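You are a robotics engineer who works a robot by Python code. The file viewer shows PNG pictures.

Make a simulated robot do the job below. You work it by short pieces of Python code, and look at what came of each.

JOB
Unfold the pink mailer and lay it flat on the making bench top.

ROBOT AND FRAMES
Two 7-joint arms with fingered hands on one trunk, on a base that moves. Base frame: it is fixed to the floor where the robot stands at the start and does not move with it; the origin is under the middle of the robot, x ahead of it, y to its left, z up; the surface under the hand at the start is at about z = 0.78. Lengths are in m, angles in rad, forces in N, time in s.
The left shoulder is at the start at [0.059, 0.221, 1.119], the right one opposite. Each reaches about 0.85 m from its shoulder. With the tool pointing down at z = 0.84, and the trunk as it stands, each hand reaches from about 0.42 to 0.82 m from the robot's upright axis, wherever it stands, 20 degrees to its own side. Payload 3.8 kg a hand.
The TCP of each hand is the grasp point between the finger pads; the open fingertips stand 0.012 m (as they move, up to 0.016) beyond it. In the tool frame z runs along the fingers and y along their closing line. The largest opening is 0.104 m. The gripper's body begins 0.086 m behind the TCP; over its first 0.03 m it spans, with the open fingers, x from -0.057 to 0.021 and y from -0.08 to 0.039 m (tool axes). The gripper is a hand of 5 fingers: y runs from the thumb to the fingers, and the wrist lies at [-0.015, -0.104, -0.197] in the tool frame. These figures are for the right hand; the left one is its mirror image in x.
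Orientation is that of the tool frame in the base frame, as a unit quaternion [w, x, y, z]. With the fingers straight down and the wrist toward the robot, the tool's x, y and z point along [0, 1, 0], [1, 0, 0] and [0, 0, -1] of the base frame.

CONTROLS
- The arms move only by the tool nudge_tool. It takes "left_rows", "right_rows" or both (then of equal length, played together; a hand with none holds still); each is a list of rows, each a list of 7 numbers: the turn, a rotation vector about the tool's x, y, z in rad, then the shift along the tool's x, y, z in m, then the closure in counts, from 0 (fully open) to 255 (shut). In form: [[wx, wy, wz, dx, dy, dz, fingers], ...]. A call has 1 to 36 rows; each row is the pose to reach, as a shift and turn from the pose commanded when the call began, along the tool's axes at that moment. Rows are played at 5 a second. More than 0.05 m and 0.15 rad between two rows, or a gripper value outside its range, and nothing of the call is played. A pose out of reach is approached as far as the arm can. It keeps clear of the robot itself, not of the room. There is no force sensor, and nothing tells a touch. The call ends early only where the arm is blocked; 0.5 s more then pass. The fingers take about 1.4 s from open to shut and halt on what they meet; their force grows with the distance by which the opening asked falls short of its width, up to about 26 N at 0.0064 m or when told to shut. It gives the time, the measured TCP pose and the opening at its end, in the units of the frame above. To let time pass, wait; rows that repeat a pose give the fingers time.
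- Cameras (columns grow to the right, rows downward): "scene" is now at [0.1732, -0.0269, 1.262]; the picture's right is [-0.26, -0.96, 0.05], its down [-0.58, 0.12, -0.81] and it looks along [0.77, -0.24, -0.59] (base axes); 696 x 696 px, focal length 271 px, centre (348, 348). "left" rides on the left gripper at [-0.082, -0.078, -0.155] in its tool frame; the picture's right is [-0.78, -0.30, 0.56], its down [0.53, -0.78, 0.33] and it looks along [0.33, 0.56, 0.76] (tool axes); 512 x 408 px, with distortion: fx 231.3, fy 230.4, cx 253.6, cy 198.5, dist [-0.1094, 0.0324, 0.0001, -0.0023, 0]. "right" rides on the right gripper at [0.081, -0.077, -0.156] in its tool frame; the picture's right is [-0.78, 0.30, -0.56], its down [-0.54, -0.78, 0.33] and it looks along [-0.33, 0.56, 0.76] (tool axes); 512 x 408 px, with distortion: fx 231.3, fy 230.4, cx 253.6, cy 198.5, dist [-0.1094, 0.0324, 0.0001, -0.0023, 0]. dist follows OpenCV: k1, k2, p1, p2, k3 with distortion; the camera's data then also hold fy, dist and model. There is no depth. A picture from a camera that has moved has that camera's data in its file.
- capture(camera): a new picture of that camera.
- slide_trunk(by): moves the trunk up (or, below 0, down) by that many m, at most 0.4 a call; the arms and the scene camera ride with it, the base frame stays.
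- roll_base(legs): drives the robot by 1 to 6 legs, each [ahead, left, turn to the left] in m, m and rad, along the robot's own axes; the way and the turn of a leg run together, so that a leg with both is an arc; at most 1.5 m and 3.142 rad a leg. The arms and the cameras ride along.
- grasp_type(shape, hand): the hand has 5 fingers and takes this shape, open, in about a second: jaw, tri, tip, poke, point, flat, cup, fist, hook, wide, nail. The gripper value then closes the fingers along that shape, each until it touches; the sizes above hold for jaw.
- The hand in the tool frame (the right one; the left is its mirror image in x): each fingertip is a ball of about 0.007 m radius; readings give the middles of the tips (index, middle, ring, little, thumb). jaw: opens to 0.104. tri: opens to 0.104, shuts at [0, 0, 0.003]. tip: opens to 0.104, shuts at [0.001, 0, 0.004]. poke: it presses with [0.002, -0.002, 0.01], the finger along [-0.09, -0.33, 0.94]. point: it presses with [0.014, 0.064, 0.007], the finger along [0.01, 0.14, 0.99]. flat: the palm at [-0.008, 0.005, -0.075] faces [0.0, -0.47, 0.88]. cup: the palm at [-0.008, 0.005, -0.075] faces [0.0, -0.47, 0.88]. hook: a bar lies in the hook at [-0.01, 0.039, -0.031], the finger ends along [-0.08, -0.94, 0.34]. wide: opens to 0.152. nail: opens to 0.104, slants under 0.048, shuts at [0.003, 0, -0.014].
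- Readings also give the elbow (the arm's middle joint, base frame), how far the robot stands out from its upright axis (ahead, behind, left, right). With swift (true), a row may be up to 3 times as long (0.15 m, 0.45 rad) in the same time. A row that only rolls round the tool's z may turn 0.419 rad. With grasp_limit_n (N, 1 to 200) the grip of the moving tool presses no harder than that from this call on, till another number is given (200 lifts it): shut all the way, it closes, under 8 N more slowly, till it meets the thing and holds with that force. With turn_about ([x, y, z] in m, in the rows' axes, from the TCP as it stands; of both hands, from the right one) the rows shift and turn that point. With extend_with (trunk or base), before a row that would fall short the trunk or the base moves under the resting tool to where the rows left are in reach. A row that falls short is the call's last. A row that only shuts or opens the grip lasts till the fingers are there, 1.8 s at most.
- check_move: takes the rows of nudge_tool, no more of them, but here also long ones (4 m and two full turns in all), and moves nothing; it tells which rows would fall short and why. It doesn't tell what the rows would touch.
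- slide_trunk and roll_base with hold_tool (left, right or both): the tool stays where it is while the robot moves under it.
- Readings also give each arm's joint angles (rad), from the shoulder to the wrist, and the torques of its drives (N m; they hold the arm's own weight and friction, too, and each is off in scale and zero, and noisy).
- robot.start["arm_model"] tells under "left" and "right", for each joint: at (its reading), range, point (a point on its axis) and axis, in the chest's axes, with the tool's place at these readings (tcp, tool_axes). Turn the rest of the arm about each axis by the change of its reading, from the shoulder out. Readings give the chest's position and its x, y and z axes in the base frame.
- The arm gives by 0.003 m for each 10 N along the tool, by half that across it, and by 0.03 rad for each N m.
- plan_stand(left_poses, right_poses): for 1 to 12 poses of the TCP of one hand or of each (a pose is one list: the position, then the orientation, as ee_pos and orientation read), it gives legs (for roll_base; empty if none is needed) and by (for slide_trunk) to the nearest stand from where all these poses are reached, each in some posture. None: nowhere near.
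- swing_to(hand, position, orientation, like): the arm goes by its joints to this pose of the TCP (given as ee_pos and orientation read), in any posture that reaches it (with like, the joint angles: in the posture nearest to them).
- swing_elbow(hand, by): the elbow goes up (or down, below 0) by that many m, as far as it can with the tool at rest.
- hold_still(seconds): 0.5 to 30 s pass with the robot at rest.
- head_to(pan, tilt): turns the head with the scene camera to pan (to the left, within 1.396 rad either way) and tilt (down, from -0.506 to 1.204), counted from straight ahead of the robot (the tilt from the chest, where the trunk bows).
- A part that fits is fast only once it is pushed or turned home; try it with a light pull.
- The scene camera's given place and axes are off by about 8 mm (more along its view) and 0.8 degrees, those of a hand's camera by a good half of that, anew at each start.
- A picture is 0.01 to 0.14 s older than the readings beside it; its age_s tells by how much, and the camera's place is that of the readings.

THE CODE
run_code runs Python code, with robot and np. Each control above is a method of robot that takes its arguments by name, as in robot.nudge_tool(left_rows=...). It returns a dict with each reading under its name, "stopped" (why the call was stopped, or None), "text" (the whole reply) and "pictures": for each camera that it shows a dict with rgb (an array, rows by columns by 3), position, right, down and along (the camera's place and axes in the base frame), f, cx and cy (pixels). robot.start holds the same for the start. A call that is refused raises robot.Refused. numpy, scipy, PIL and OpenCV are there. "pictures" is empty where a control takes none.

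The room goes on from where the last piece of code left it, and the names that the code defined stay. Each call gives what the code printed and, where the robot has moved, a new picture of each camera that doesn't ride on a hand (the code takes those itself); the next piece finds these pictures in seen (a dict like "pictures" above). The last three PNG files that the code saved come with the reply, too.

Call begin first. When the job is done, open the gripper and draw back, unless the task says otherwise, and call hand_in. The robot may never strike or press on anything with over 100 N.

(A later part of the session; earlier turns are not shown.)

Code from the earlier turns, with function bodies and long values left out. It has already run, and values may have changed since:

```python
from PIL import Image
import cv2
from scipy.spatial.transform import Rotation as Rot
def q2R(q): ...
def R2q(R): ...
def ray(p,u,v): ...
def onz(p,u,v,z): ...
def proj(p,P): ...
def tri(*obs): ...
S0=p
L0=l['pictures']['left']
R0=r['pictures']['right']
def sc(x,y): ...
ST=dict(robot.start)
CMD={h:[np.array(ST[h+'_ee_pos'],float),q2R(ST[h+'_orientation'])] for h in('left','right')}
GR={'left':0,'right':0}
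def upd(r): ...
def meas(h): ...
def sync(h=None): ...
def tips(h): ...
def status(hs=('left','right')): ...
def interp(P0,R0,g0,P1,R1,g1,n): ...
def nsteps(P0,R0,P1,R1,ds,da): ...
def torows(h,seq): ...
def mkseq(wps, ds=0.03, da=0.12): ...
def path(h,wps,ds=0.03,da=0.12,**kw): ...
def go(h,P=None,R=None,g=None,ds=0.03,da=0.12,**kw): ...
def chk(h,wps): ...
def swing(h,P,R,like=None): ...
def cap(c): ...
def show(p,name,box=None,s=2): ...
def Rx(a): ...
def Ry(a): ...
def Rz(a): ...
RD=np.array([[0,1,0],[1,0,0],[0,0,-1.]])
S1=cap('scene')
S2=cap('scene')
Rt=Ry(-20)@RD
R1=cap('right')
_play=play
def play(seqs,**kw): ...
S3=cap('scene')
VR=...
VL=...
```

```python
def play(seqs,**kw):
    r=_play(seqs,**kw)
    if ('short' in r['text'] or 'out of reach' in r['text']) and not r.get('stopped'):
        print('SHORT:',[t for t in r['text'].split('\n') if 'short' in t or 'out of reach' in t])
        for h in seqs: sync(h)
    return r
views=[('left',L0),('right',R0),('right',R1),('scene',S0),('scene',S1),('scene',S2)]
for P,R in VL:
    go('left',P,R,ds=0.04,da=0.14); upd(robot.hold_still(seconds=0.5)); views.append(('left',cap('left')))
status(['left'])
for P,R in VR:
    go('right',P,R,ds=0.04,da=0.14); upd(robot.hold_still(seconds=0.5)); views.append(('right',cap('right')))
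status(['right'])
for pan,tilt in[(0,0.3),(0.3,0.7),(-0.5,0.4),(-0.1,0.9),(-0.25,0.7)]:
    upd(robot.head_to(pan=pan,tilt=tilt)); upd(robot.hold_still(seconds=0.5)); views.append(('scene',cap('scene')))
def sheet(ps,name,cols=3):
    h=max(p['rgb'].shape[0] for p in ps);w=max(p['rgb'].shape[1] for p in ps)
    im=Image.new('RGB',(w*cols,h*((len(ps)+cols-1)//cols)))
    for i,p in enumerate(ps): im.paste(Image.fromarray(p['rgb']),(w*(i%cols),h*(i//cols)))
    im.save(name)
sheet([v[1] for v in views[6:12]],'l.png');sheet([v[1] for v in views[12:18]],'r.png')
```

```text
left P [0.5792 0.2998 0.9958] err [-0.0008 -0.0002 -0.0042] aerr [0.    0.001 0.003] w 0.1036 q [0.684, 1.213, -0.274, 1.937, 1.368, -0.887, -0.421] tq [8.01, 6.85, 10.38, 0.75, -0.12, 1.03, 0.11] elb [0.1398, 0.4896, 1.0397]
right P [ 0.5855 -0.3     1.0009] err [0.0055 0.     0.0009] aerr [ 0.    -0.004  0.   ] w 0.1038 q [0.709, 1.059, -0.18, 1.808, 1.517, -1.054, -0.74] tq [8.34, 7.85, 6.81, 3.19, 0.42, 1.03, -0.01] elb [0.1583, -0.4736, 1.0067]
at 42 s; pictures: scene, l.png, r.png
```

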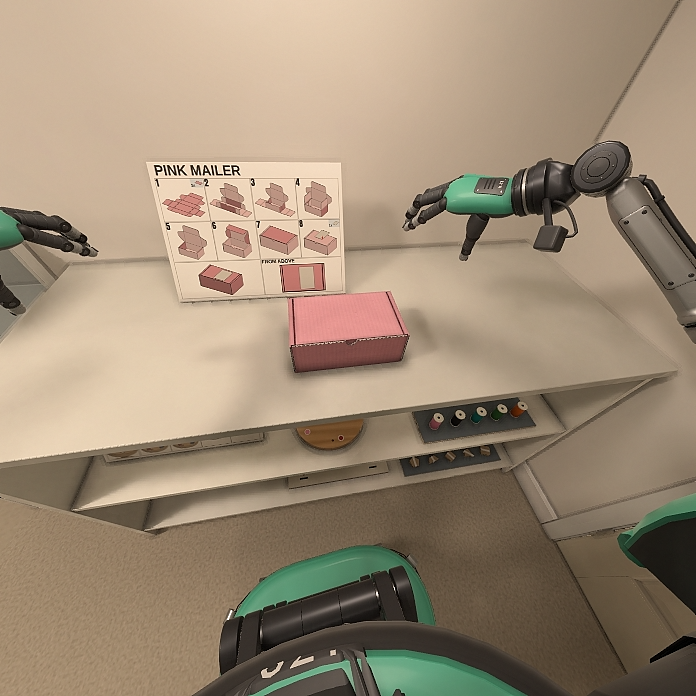

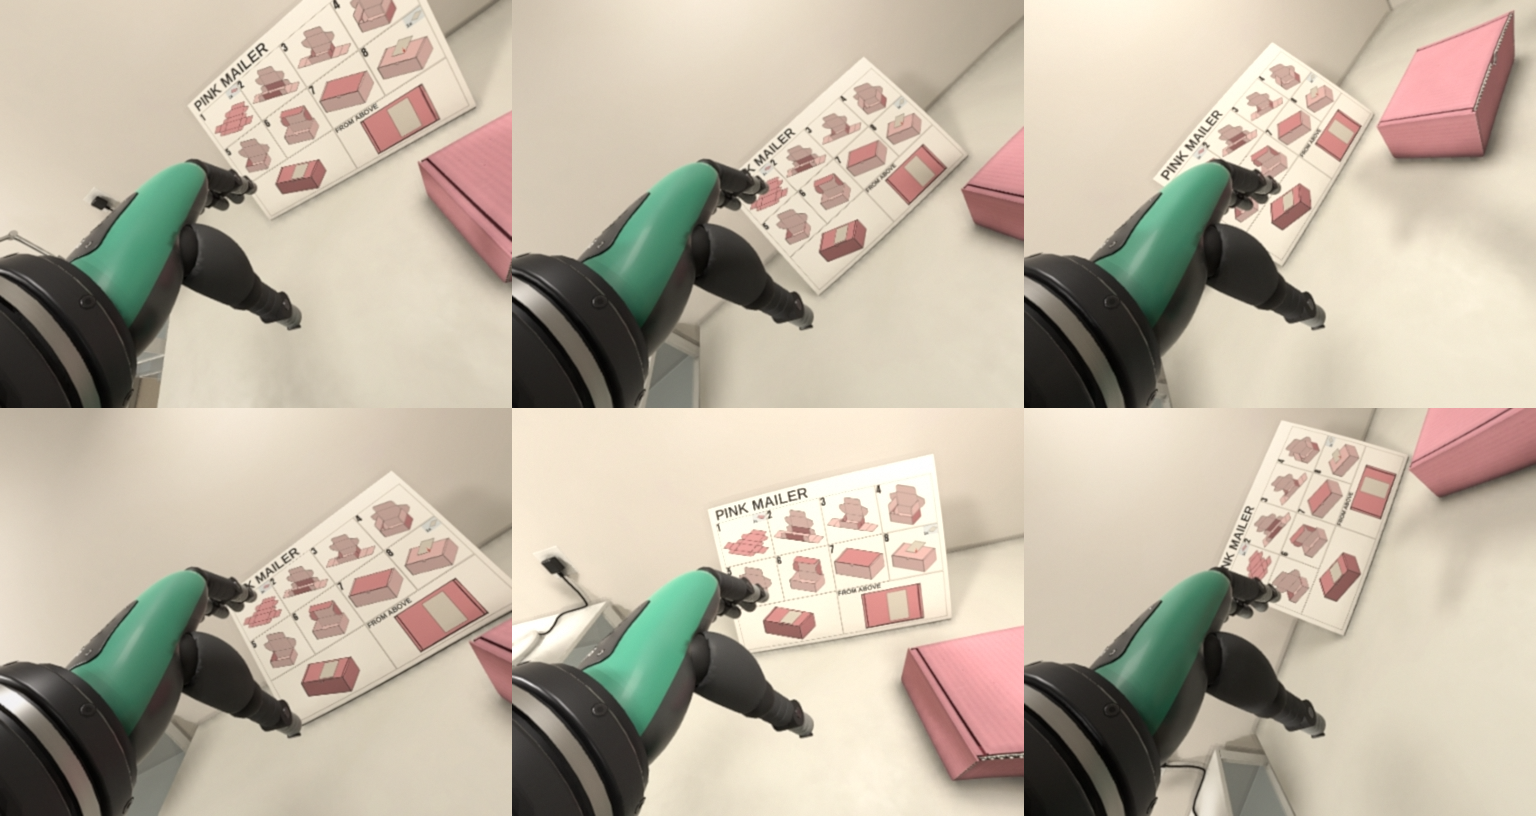

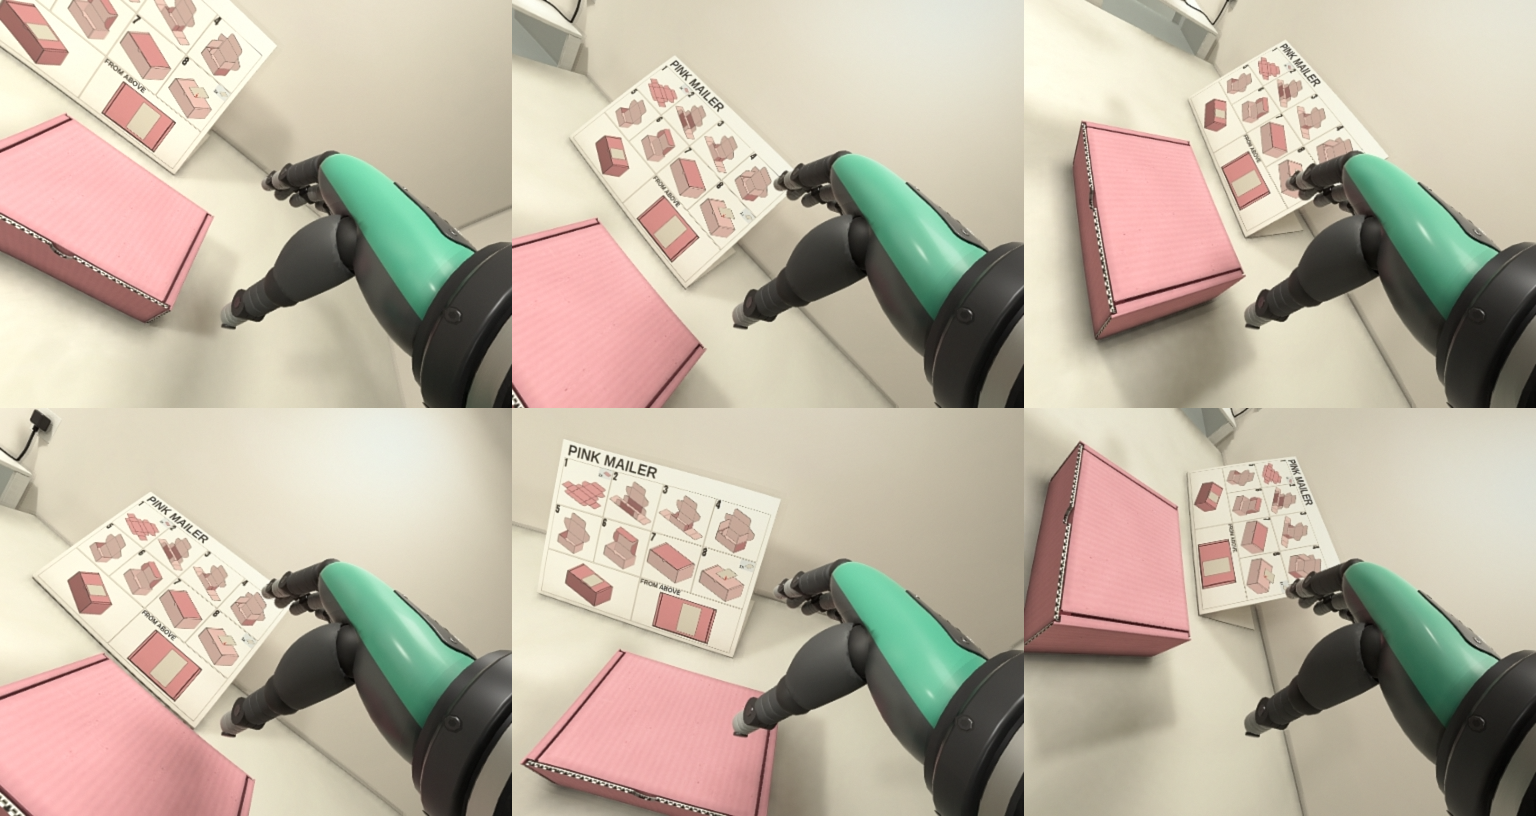

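```python
from scipy.optimize import least_squares
sync()
a=views[10][1];b=views[16][1];c=views[-1][1]
TL=tri((a,708-512,509-408),(b,563-512,439-408),(c,147,162));TR=tri((a,934-512,454-408),(b,781-512,499-408),(c,341,162));BRc=tri((a,952-512,617-408),(b,733-512,657-408));print(TL,TR,BRc)
O=TL[0];ex=TR[0]-TL[0];W=np.linalg.norm(ex);ex/=W;ey=BRc[0]-TR[0];ey-=ex*(ex@ey);H=np.linalg.norm(ey);ey/=H;print(W,H)
res=0.0006
gx,gy=np.meshgrid(np.arange(-0.02,W+0.02,res),np.arange(-0.02,H+0.02,res))
G=O+gx[...,None]*ex+gy[...,None]*ey
def rect(p,G):
    uv=proj(p,G.reshape(-1,3)).reshape(*G.shape[:2],2).astype(np.float32)
    return cv2.remap(p['rgb'],uv[...,0],uv[...,1],cv2.INTER_CUBIC),uv
rs=[rect(v[1],G) for v in views]
gr=[cv2.GaussianBlur(cv2.cvtColor(r[0],cv2.COLOR_RGB2GRAY),(0,0),1.5) for r in rs]
ref=gr[16]
pts=cv2.goodFeaturesToTrack(ref[70:-70,70:-70],70,0.03,35)[:,0].astype(int)+70
obs=[]
for j,(x,y) in enumerate(pts):
    T=ref[y-28:y+29,x-28:x+29]
    for i,g in enumerate(gr):
        Wn=g[y-68:y+69,x-68:x+69]
        m=cv2.matchTemplate(Wn,T,cv2.TM_CCOEFF_NORMED);_,mx,_,(u,v)=cv2.minMaxLoc(m)
        if mx>0.85 and 0<u<80 and 0<v<80:
            du=0.5*(m[v,u-1]-m[v,u+1])/(m[v,u-1]-2*m[v,u]+m[v,u+1]);dv=0.5*(m[v-1,u]-m[v+1,u])/(m[v-1,u]-2*m[v,u]+m[v+1,u])
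            X=O+(-0.02+(x+u-40+du)*res)*ex+(-0.02+(y+v-40+dv)*res)*ey
            obs.append((i,j,*proj(views[i][1],X)[0]))
obs=np.array(obs);print(len(obs),np.bincount(obs[:,0].astype(int)))
CAL={c:np.zeros(6) for c in('left','right','scene')}
def cor(p,c,d=None):
    d=CAL[c] if d is None else d
    M=np.stack([p['right'],p['down'],p['along']],1);U,_,Vt=np.linalg.svd(M);M=U@Vt
    M2=M@Rot.from_rotvec(d[:3]).as_matrix();q=dict(p);q['position']=p['position']+M@d[3:];q['right'],q['down'],q['along']=M2.T
    return q
X0=np.array([O+(-0.02+x*res)*ex+(-0.02+y*res)*ey for x,y in pts]);names=['left','right','scene']
def f(z):
    X=z[18:].reshape(-1,3);out=[]
    for i,(c,p) in enumerate(views):
        o=obs[obs[:,0]==i]
        if len(o): k=names.index(c);out.append((proj(cor(p,c,z[6*k:6*k+6]),X[o[:,1].astype(int)])-o[:,2:]).ravel())
    out.append(z[:18]/np.tile([0.01]*3+[0.005]*3,3)*1.0)
    return np.concatenate(out)
s=least_squares(f,np.r_[np.zeros(18),X0.ravel()],loss='soft_l1',f_scale=0.5,x_scale=0.01,max_nfev=30)
print(s.x[:18].reshape(3,6),np.median(np.abs(s.fun)),np.percentile(np.abs(s.fun),90))
for k,c in enumerate(names): CAL[c]=s.x[6*k:6*k+6].copy()
Image.fromarray(np.median([rs[i][0] for i in(6,9,10,16)],0).astype(np.uint8)).save('a.png')
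```

```text
(array([0.9094, 0.2202, 1.0431]), [0.0025364802278077256, 0.004872997487420073, 0.005738340094524274]) (array([ 0.8739, -0.1898,  1.0439]), [0.0020817469129864106, 0.005191967200611138, 0.006974280959443413]) (array([ 0.7285, -0.1752,  0.7916]), [0.00030460197150394814, 0.0003046019715039539])
0.4114574678480704 0.2916097250379439
1343 [62 11 31 39 40 38 65 68 59 70 67 68 44 69 61 68 70 66 68 70 69 70 70]
[[ 0.0024 -0.0054  0.0102 -0.0056 -0.0016  0.    ]
 [ 0.0036 -0.0012  0.0039 -0.002   0.0017  0.0032]
 [ 0.0134 -0.01   -0.0066  0.0014 -0.0012  0.0018]] 0.13042532050670275 0.484370809876646
at 42 s; pictures: a.png
```

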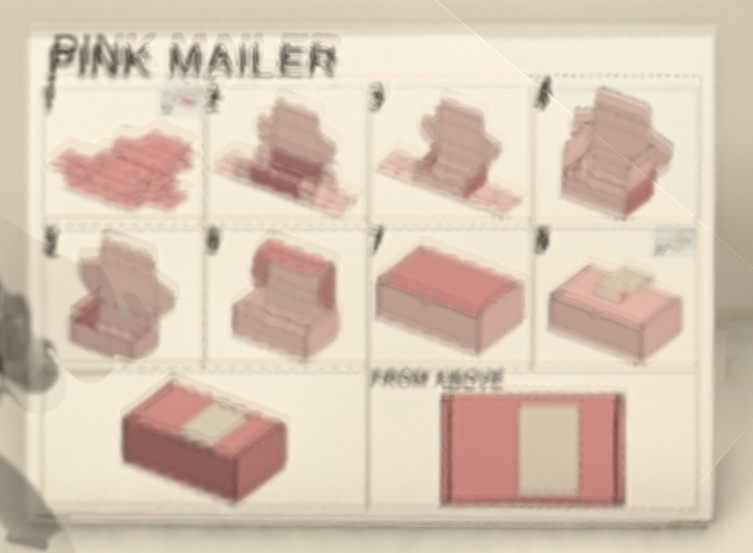

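```python
def cap(c): return cor(robot.capture(camera=c)['pictures'][c],c)
V=[cor(p,c) for c,p in views]
Xs=s.x[18:].reshape(-1,3);cen=Xs.mean(0);nrm=np.linalg.svd(Xs-cen)[2][2];print(cen,nrm,np.std((Xs-cen)@nrm))
G2=G-((G-cen)@nrm)[...,None]*nrm
im=np.median([rect(V[i],G2)[0] for i in(6,7,9,10,12,15,16)],0).astype(np.uint8)
im=cv2.resize(im,None,fx=2,fy=2,interpolation=cv2.INTER_CUBIC);im=cv2.addWeighted(im,2.2,cv2.GaussianBlur(im,(0,0),4),-1.2,0)
Image.fromarray(im).save('a.png')
S=V[-1]
print('FL top',tri((V[0],724/2,455/2),(V[14],1082-1024,122),(V[16],523-512,763-408),(V[17],1081-1024,441-408)))
print('BL top',tri((V[0],640/2,302/2),(V[1],24/2,49/2),(V[6],418,162),(V[12],68,114),(V[13],597-512,218),(V[16],620-512,650-408)))
print('BR top',tri((V[0],937/2,119/2),(V[1],308/2,264/2),(V[12],213,216),(V[13],706-512,349),(V[14],1245-1024,273),(V[17],1190-1024,640-408)))
print('FR top',tri((V[1],177/2,390/2),(V[2],455/2.5,586/2.5),(V[14],1113-1024,312),(V[17],1058-1024,622-408)))
print('FR bot',tri((V[1],180/2,427/2),(V[2],392/2.5,651/2.5),(V[14],1098-1024,339),(V[3],*sc(1190,992))))
print('FL bot',tri((V[0],745/2,477/2),(V[8],1482-1024,156),(V[3],*sc(636,1068))))
print('BL bot',tri((V[8],1392-1024,156),(V[10],902-512,685-408)))
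show(V[-1],'b.png',s=2)
```

```text
[0.8318 0.007  0.9229] [ 0.8641 -0.0852 -0.496 ] 0.00030968026218398996
FL top (array([ 0.5028, -0.0101,  0.8609]), [0.0014205357326833215, 0.001369865914001767, 0.0020794746096478066, 0.002197884507790403])
BL top (array([ 0.6441, -0.0196,  0.8593]), [0.0005448406307480038, 0.0012143310132752938, 0.0010588780962282893, 0.0008733439624361053, 0.0004989627274264012, 0.0017399993562798675])
BR top (array([ 0.6273, -0.248 ,  0.861 ]), [0.002167203682464069, 0.0013638806465673251, 0.0011241345177110927, 0.0011720202035405873, 0.002948211670302095, 0.0012874270292976375])
FR top (array([ 0.4876, -0.2385,  0.8645]), [0.0005926588721624996, 0.002421448215319166, 0.002373438378626042, 0.0014738373742268541])
FR bot (array([ 0.4884, -0.2398,  0.7807]), [0.000355517545840962, 0.0013874023501541488, 0.0012193951992813363, 0.00015614030052087317])
FL bot (array([ 0.5038, -0.0108,  0.7784]), [0.000498409337734424, 0.0013515460838671122, 0.0010032030034266115])
BL bot (array([ 0.631 , -0.0101,  0.7931]), [0.004490284273746001, 0.004490284273746104])
at 42 s; pictures: a.png, b.png
```

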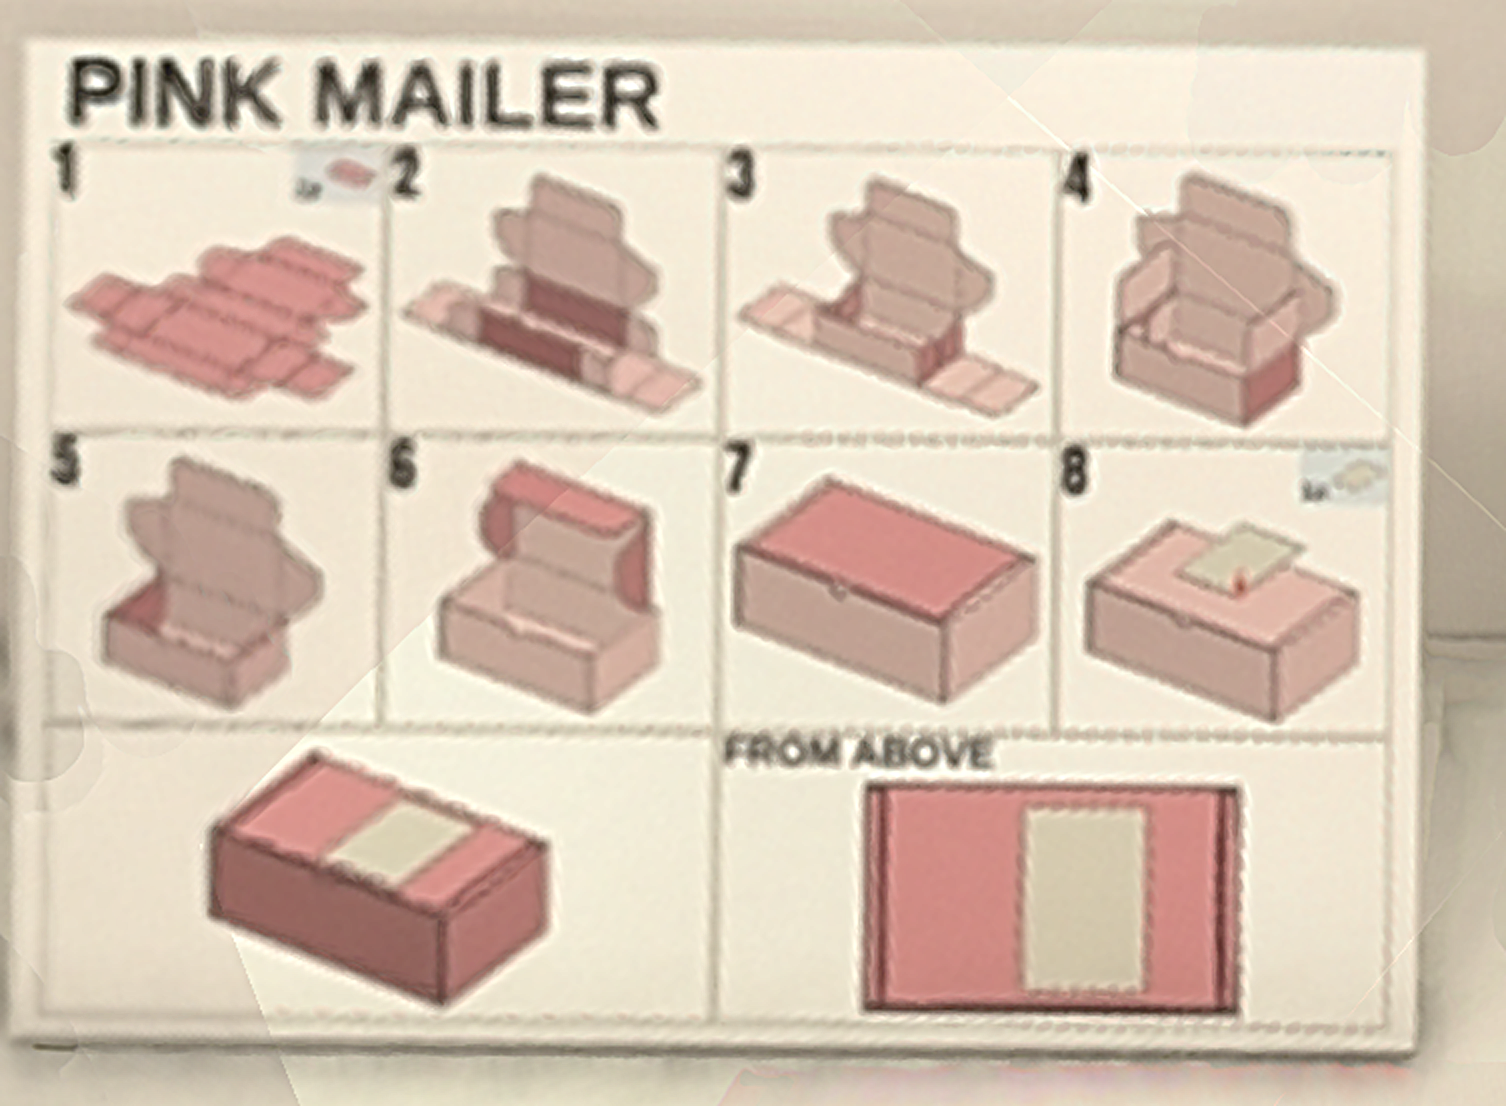

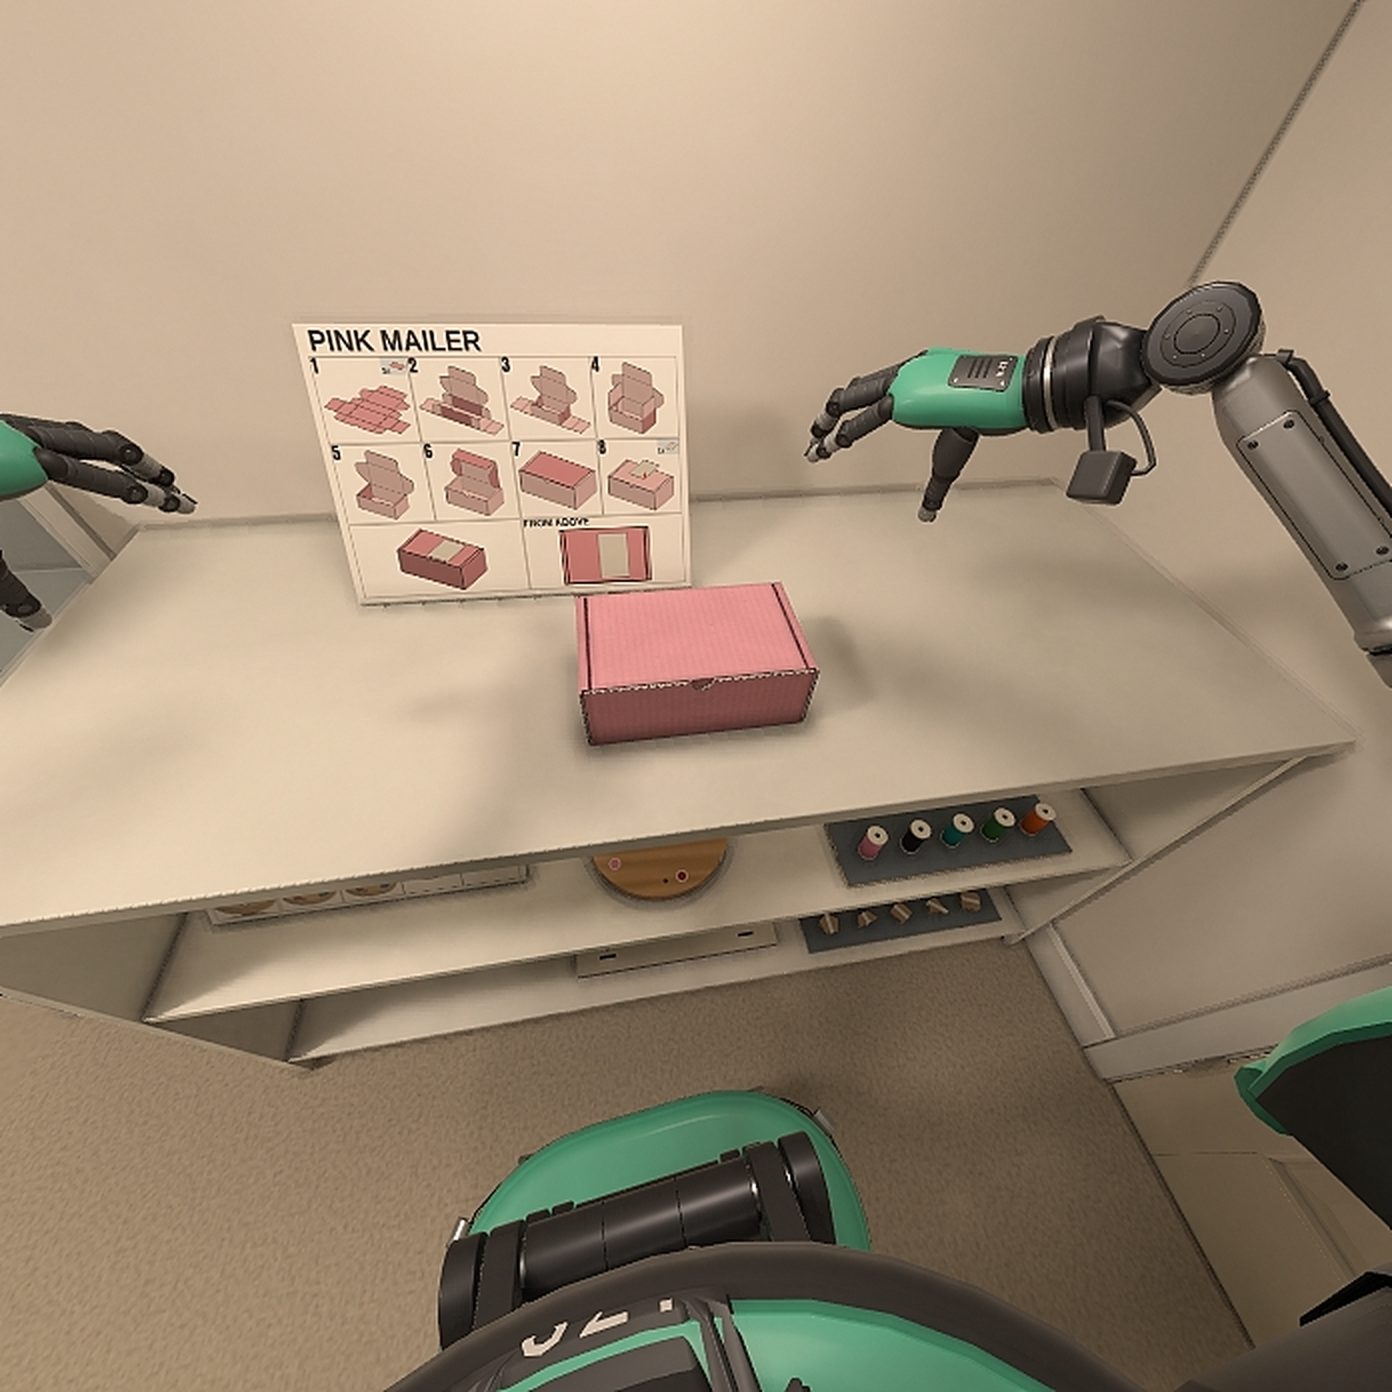

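```python
ZT=0.78
pp={n:onz(S,u/2-.25,v/2-.25,ZT) for n,(u,v) in dict(fr=(1356,741),f1=(700,833),f0=(0,926),br=(1055,484),b1=(700,502),bl=(138,530),cardR=(692,586),cardL=(361,604)).items()}
print(pp)
d=pp['f0']-pp['fr'];yaw=np.degrees(np.arctan2(-d[0],d[1]));print(yaw)
RB=Rz(yaw);OB=pp['fr'].copy()
def toB(P): return (np.array(P)-OB)@RB
def frB(u,v,z): return OB+RB@np.array([u,v,z])
for n in pp: print(n,toB(pp[n]))
print('box',toB([0.5655,-0.129,0.78]))
def shape(h,sh):
    r=upd(robot.grasp_type(shape=sh,hand=h));GR[h]=0;print(sh,ST[h+'_width'],ST[h+'_fingertips']);return r
ps=[]
for sh in['wide','poke','point','nail','tip','hook']:
    shape('right',sh);ps.append(cap('scene'));ps[-1]=dict(ps[-1],rgb=cv2.resize(ps[-1]['rgb'][150:290,380:590],None,fx=2.5,fy=2.5,interpolation=cv2.INTER_CUBIC));ps.append(cap('right'))
sheet(ps[0::2],'a.png');sheet(ps[1::2],'r.png')
```

```text
{'fr': array([ 0.3374, -0.8384,  0.78  ]), 'f1': array([ 0.3841, -0.0988,  0.78  ]), 'f0': array([0.4234, 0.4553, 0.78  ]), 'br': array([ 0.9079, -0.879 ,  0.78  ]), 'b1': array([ 0.9517, -0.2361,  0.78  ]), 'bl': array([1.0081, 0.5731, 0.78  ]), 'cardR': array([ 0.7407, -0.1738,  0.78  ]), 'cardL': array([0.7812, 0.2473, 0.78  ])}
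-3.8031415104956623
fr [0. 0. 0.]
f1 [-0.0025  0.7411  0.    ]
f0 [-0.      1.2965  0.    ]
br [ 0.5719 -0.0027  0.    ]
b1 [0.573  0.6417 0.    ]
bl [0.5756 1.4529 0.    ]
cardR [0.3583 0.6898 0.    ]
cardL [0.3707 1.1127 0.    ]
box [0.1805 0.7229 0.    ]
wide 0.1501 [[0.0059, 0.08, -0.0116], [-0.0103, 0.0825, -0.0116], [-0.0278, 0.0805, -0.015], [-0.0455, 0.0756, -0.0351], [0.0015, -0.0831, -0.0152]]
poke 0.0 [[0.002, 0.0052, 0.0035], [-0.0092, -0.0027, -0.0453], [-0.0252, -0.0072, -0.0523], [-0.0392, -0.0091, -0.0561], [0.0107, -0.0001, -0.0391]]
point 0.0 [[0.0132, 0.0617, 0.001], [-0.0107, -0.009, -0.0521], [-0.0249, -0.0108, -0.0572], [-0.0366, -0.0115, -0.0605], [0.0185, 0.0339, -0.0257]]
nail 0.0926 [[0.0001, 0.0588, 0.0017], [-0.0094, -0.0043, -0.0476], [-0.0243, -0.0065, -0.0576], [-0.0367, -0.0095, -0.0643], [0.0018, -0.057, 0.0015]]
tip 0.0983 [[0.0, 0.0585, 0.002], [-0.0087, -0.0038, -0.0479], [-0.024, -0.007, -0.0553], [-0.036, -0.0076, -0.0622], [0.0006, -0.0586, 0.0027]]
hook 0.0402 [[0.0079, 0.0353, -0.0159], [-0.0097, 0.0374, -0.0098], [-0.029, 0.0326, -0.0138], [-0.0475, 0.0245, -0.028], [0.0493, 0.0482, -0.0427]]
at 49 s; pictures: scene, a.png, r.png
```

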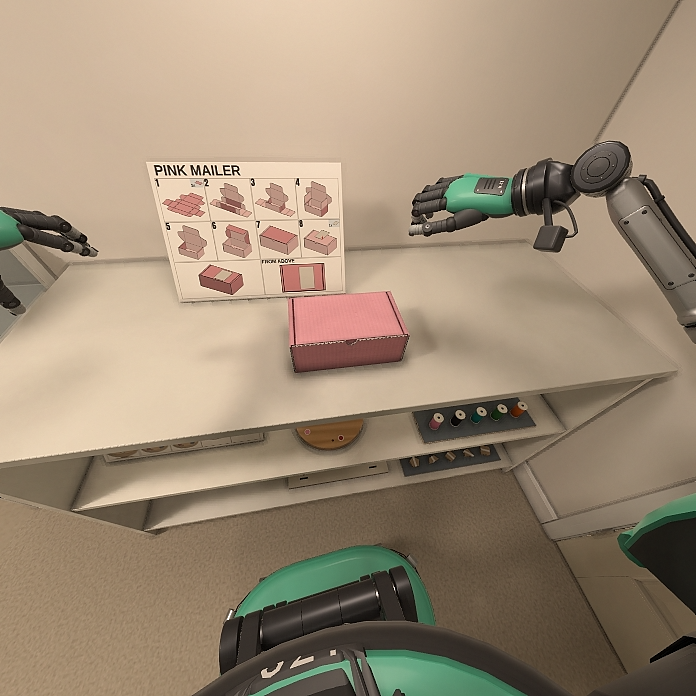

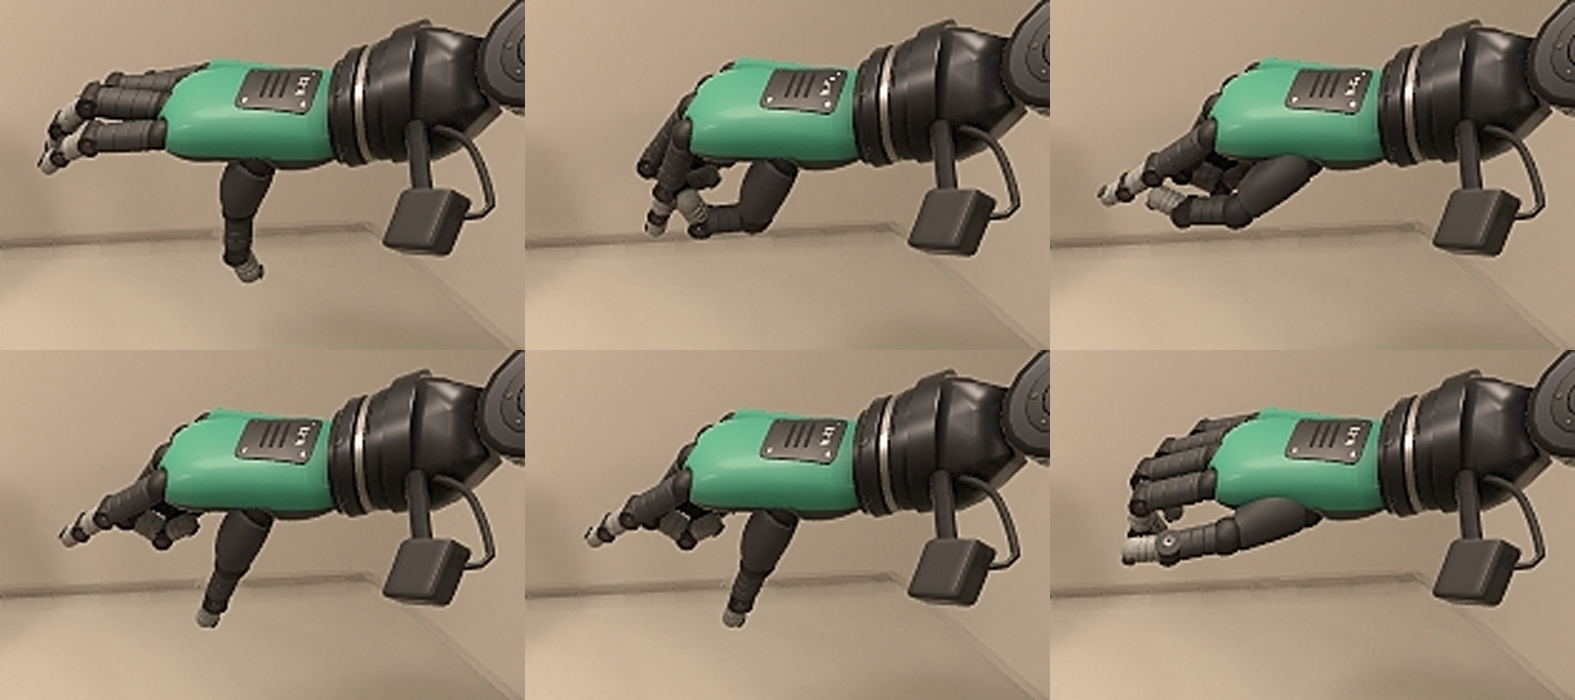

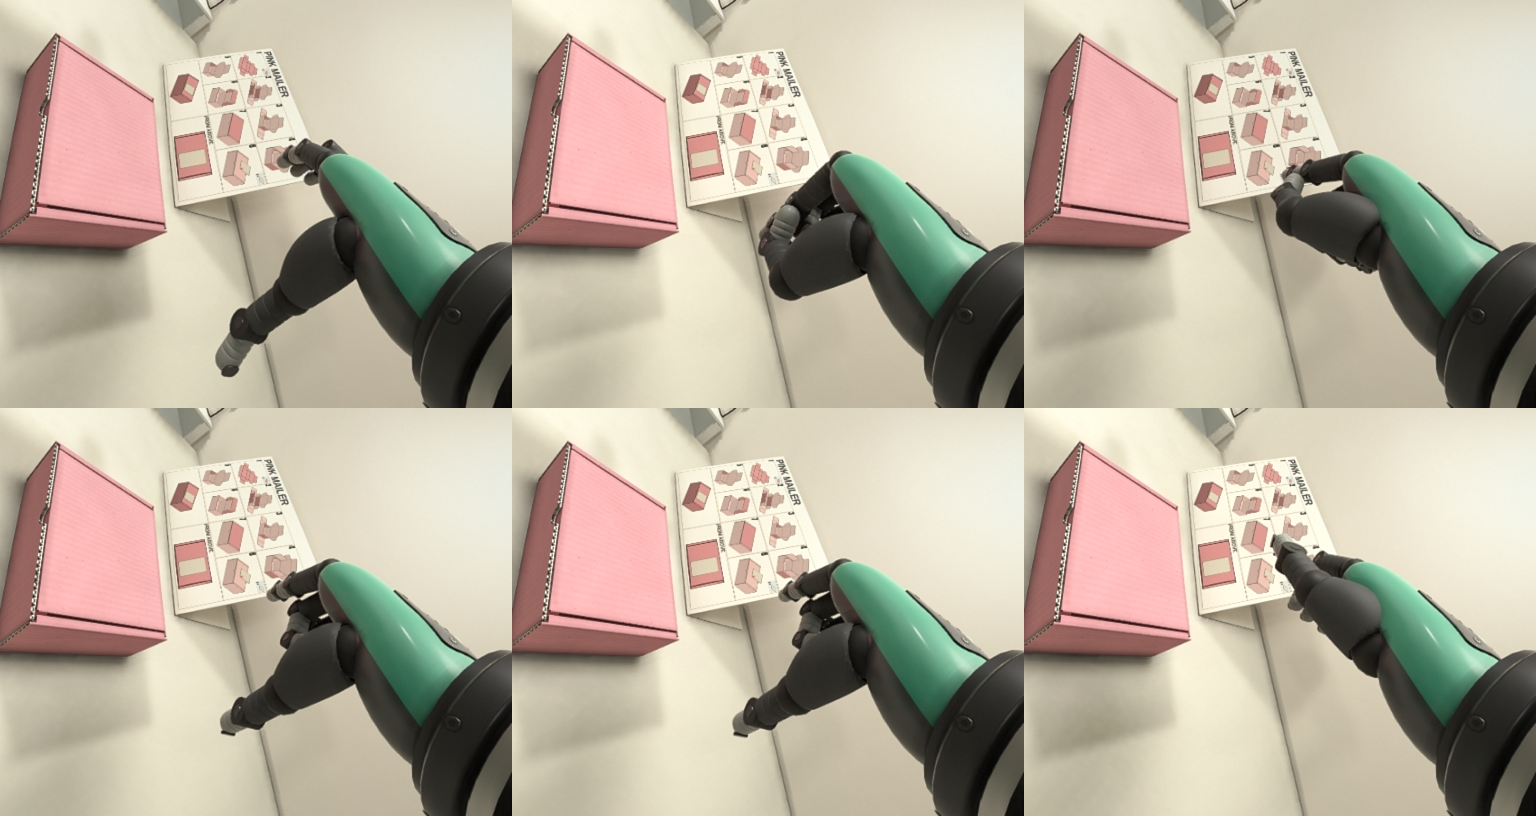

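```python
shape('right','tip')
AM=robot.start['arm_model']
def fk(h,q):
    m=AM[h];R=np.eye(3);t=np.zeros(3);pts=[];axs=[]
    for i in range(7):
        a=np.array(m['axis'][i]);a=a/np.linalg.norm(a);p0=np.array(m['point'][i])
        pts.append(R@p0+t);axs.append(R@a)
        Ri=Rot.from_rotvec(a*(q[i]-m['at'][i])).as_matrix()
        t=t+R@(p0-Ri@p0);R=R@Ri
    C=np.array(ST['chest axes']).T;c=np.array(ST['chest position'])
    return c+C@(R@np.array(m['tcp'])+t),C@R@np.array(m['tool_axes']).T,c+np.array(pts)@C.T,np.array(axs)@C.T
def ik(h,P,R,q0=None,it=80,mar=0.05):
    q=np.array(ST[h+'_joint angles'] if q0 is None else q0,float);lo,hi=np.array(AM[h]['range']).T;lo=lo+mar;hi=hi-mar
    for _ in range(it):
        p,r,pts,axs=fk(h,q);e=np.r_[P-p,0.25*Rot.from_matrix(R@r.T).as_rotvec()]
        if np.linalg.norm(e)<5e-4: break
        J=np.r_[np.cross(axs,p-pts).T,0.25*axs.T]
        for _ in range(3):
            dq=J.T@np.linalg.solve(J@J.T+1e-4*np.eye(6),e)
            bad=((q<=lo)&(dq<0))|((q>=hi)&(dq>0))
            if not bad.any(): break
            J[:,bad]=0
        q=np.clip(q+dq*min(1,0.3/max(1e-9,np.abs(dq).max())),lo,hi)
    return q,np.linalg.norm(e),pts
print(fk('right',ST['right_joint angles'])[0],ST['right_ee_pos'])
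x,y,th=ST['robot x, y, heading'];tgt=frB(-0.42,0.62,0);d=Rz(-np.degrees(th))@(tgt-[x,y,0]);print(d)
upd(robot.roll_base(legs=[[float(d[0]),float(d[1]),float(np.radians(yaw)-th)]]));sync()
print(ST['robot x, y, heading'],toB([*ST['robot x, y, heading'][:2],0]),ST['stopped'],ST['stands out'])
upd(robot.head_to(pan=-0.15,tilt=0.65))
S=cap('scene');print(proj(S,[pp['fr'],pp['cardR'],pp['cardL'],[0.5038,-0.0108,0.78],[0.4884,-0.2398,0.78]])*2+.5);show(S,'a.png')
```

```text
tip 0.0921 [[-0.001, 0.058, 0.0016], [-0.0094, -0.0031, -0.0446], [-0.0247, -0.0067, -0.05], [-0.037, -0.0083, -0.0562], [0.0082, -0.0557, 0.0027]]
[ 0.5846 -0.2979  1.0017] [0.5855, -0.3, 1.0008]
[-0.0462 -0.1895  0.78  ]
[-0.0559, -0.192, -0.072] [-0.4353  0.6189 -0.78  ] None [0.645, 0.364, 0.566, 0.548]
[[1206.4496  770.175 ]
 [ 563.0996  610.668 ]
 [ 234.5904  626.7432]
 [ 412.7955  765.0309]
 [ 634.0857  744.0474]]
at 54 s; pictures: scene, a.png
```

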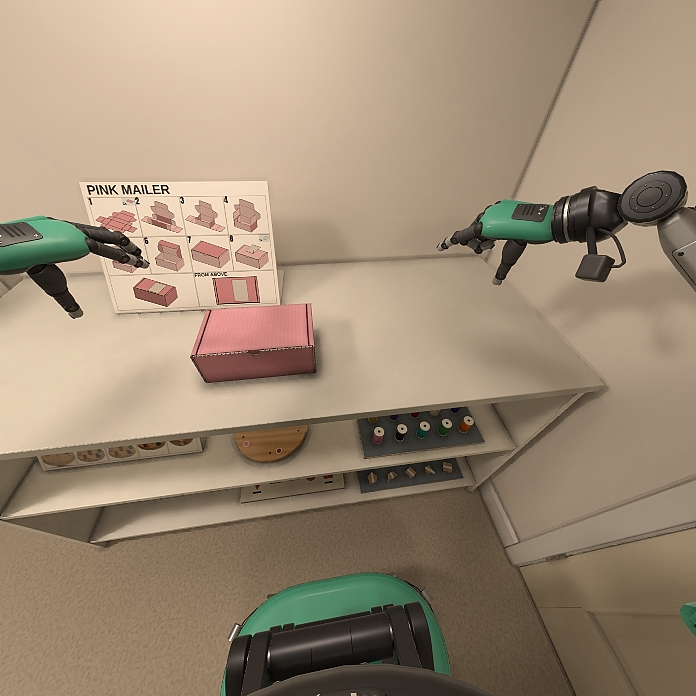

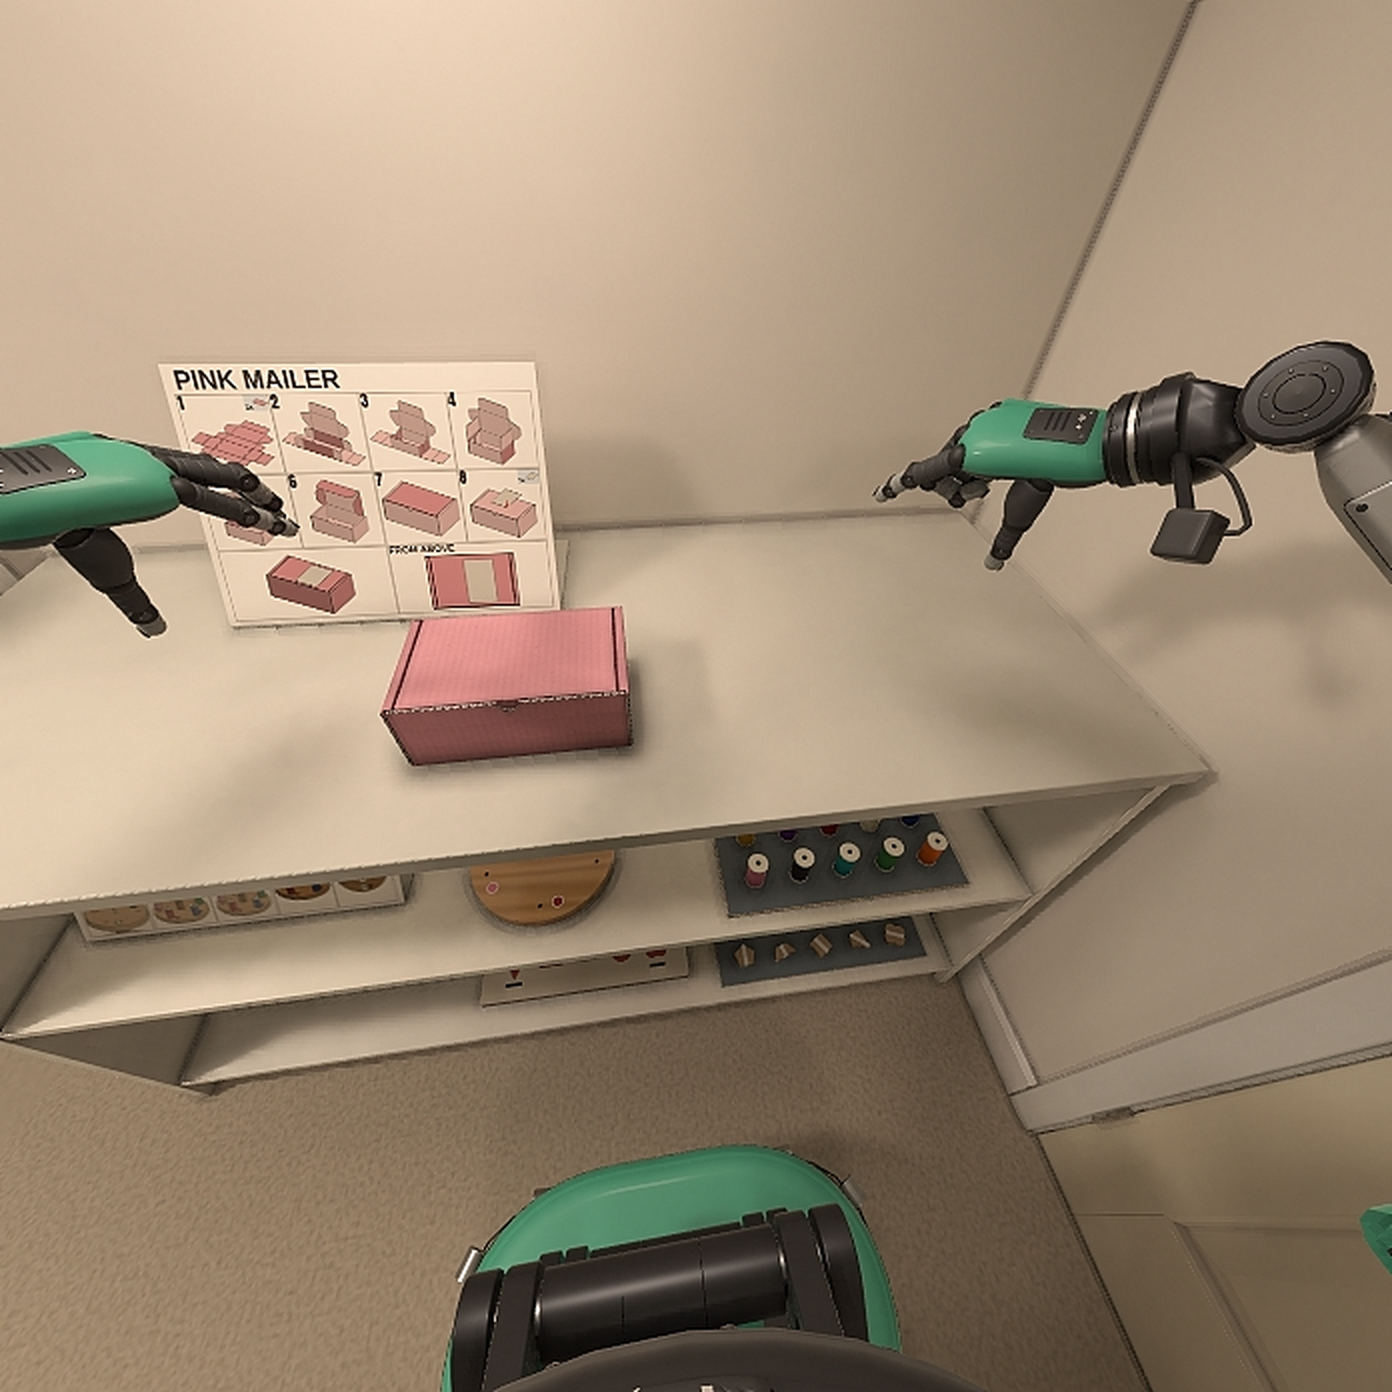

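```python
def wB(w):
    w=list(w)+[None]*3
    return (None if w[0] is None else frB(*w[0]),None if w[1] is None else RB@w[1],w[2])
def goB(h,P=None,R=None,g=None,ds=0.03,da=0.12,**kw): return path(h,[wB((P,R,g))],ds,da,**kw)
def pathB(h,wps,ds=0.03,da=0.12,**kw): return path(h,[wB(w) for w in wps],ds,da,**kw)
def bothB(wl,wr,ds=0.03,da=0.12,**kw): return play(mkseq({'left':[wB(w) for w in wl],'right':[wB(w) for w in wr]},ds,da),**kw)
def chkB(h,wps): return chk(h,[wB(w) for w in wps]).split('\n')[0]
def cmdB(h): return toB(CMD[h][0]),RB.T@CMD[h][1]
def tipsB(h): return toB(tips(h))
def triB(*o):
    X,e=tri(*o);return toB(X),np.round(e,4)
def onzB(p,u,v,z=0): return toB(onz(p,u,v,ZT+z))
def projB(p,P): return proj(p,OB+np.atleast_2d(P)@RB.T)
def stB(hs=('left','right')):
    for h in hs:
        P,R=meas(h); e=RB.T@(P-CMD[h][0]); a=RB.T@Rot.from_matrix(R@CMD[h][1].T).as_rotvec()
        t=tipsB(h)
        print(h,'P',toB(P),'err',e,'aerr',np.round(a,3),'w',ST[h+'_width'],'idx',t[0],'thumb',t[4],'\n   q',ST[h+'_joint angles'],'tq',ST[h+'_joint torques'],'elb',toB(ST[h+'_elbow']))
    if ST.get('stopped'): print('STOPPED',ST['stopped'])
RL=Rz(2)@Rx(-30)@RD
print(chkB('left',[([0.18,0.90,0.15],RL),([0.18,0.87,0.04],RL),([0.18,0.595,0.04],RL)]))
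print(chkB('right',[([0.12,0.25,0.2],RD)]))
bothB([([0.18,0.90,0.15],RL)],[([0.12,0.25,0.2],Rz(15)@RD)]);stB()
goB('left',[0.18,0.87,0.04]);stB(['left'])
L=cap('left');show(L,'l.png')
```

```text
every row is in reach
every row is in reach
left P [0.1797 0.9018 0.1509] err [-0.0003  0.0018  0.0009] aerr [-0.004 -0.     0.004] w 0.1036 idx [0.2373 0.8974 0.1509] thumb [0.1206 0.8989 0.1493] 
   q [0.841, 0.937, -0.386, 1.597, 1.286, -1.147, 0.476] tq [9.37, 6.37, 9.75, 2.2, -0.04, 0.82, -0.18] elb [-0.2395  1.0684  0.2139]
right P [0.1196 0.2522 0.2002] err [-0.0004  0.0022  0.0002] aerr [ 0. -0. -0.] w 0.092 idx [0.1759 0.2662 0.1986] thumb [0.0633 0.2363 0.1977] 
   q [0.895, 1.121, -0.33, 1.751, 1.241, -1.403, 0.07] tq [8.22, 7.12, 6.61, 2.45, -0.16, 0.79, -0.1] elb [-0.2657  0.1367  0.2547]
left P [0.1781 0.8711 0.0412] err [-0.0019  0.0011  0.0012] aerr [-0.003 -0.002  0.003] w 0.1036 idx [0.2357 0.8667 0.0413] thumb [0.1191 0.8683 0.0395] 
   q [0.675, 0.85, -0.445, 1.566, 1.176, -0.939, 0.447] tq [9.63, 5.26, 9.89, 2.4, -0.01, 0.77, -0.04] elb [-0.2511  1.0497  0.1721]
at 61 s; pictures: scene, l.png
```

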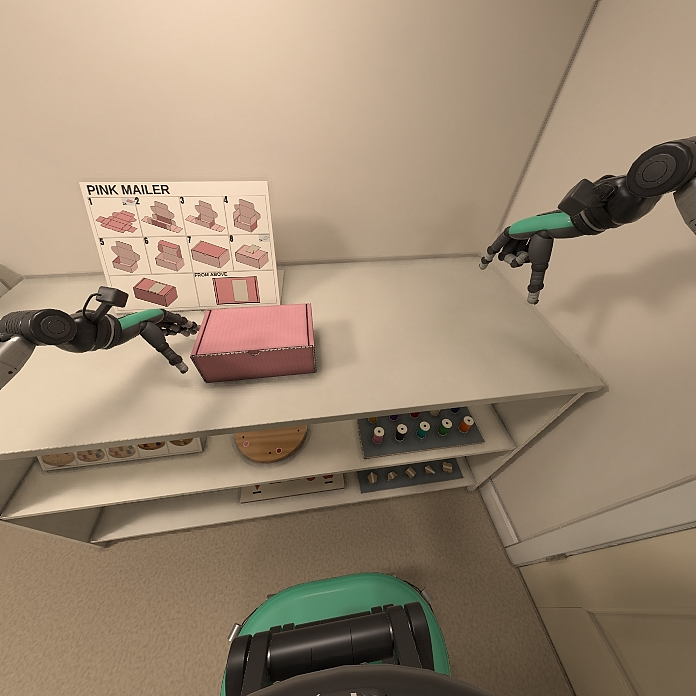

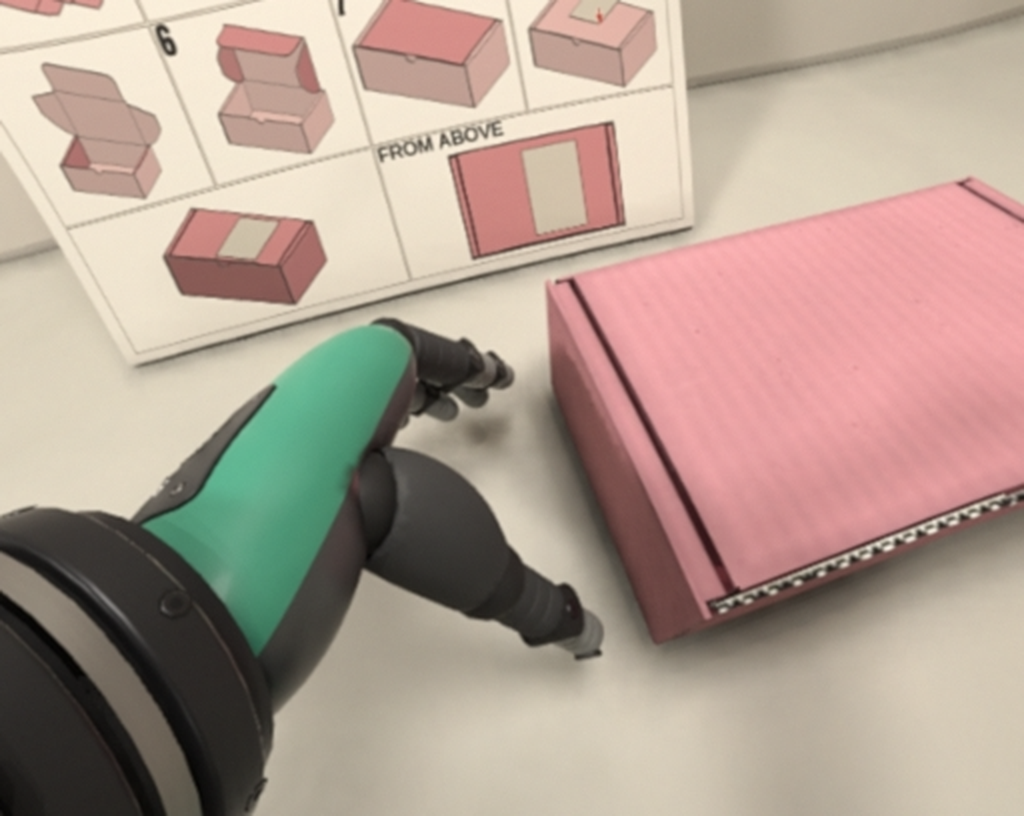

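```python
goB('left',[0.181,0.72,0.04],ds=0.012);L1=cap('left')
goB('left',[0.181,0.595,0.04],ds=0.012);stB(['left'])
L2=cap('left')
goB('left',[0.181,0.63,0.045],ds=0.02)
L=cap('left');sheet([L1,L2,L],'l.png')
```

```text
left P [0.1819 0.5966 0.0395] err [ 0.0009  0.0016 -0.0005] aerr [-0.001  0.001 -0.001] w 0.0985 idx [0.2407 0.5917 0.0397] thumb [0.1219 0.5943 0.0384] 
   q [0.874, 0.321, -0.777, 1.55, 0.534, -1.058, 0.997] tq [11.33, -0.77, 7.82, 3.94, -0.35, 0.91, 0.0] elb [-0.1744  0.9129  0.1345]
at 70 s; pictures: scene, l.png
```

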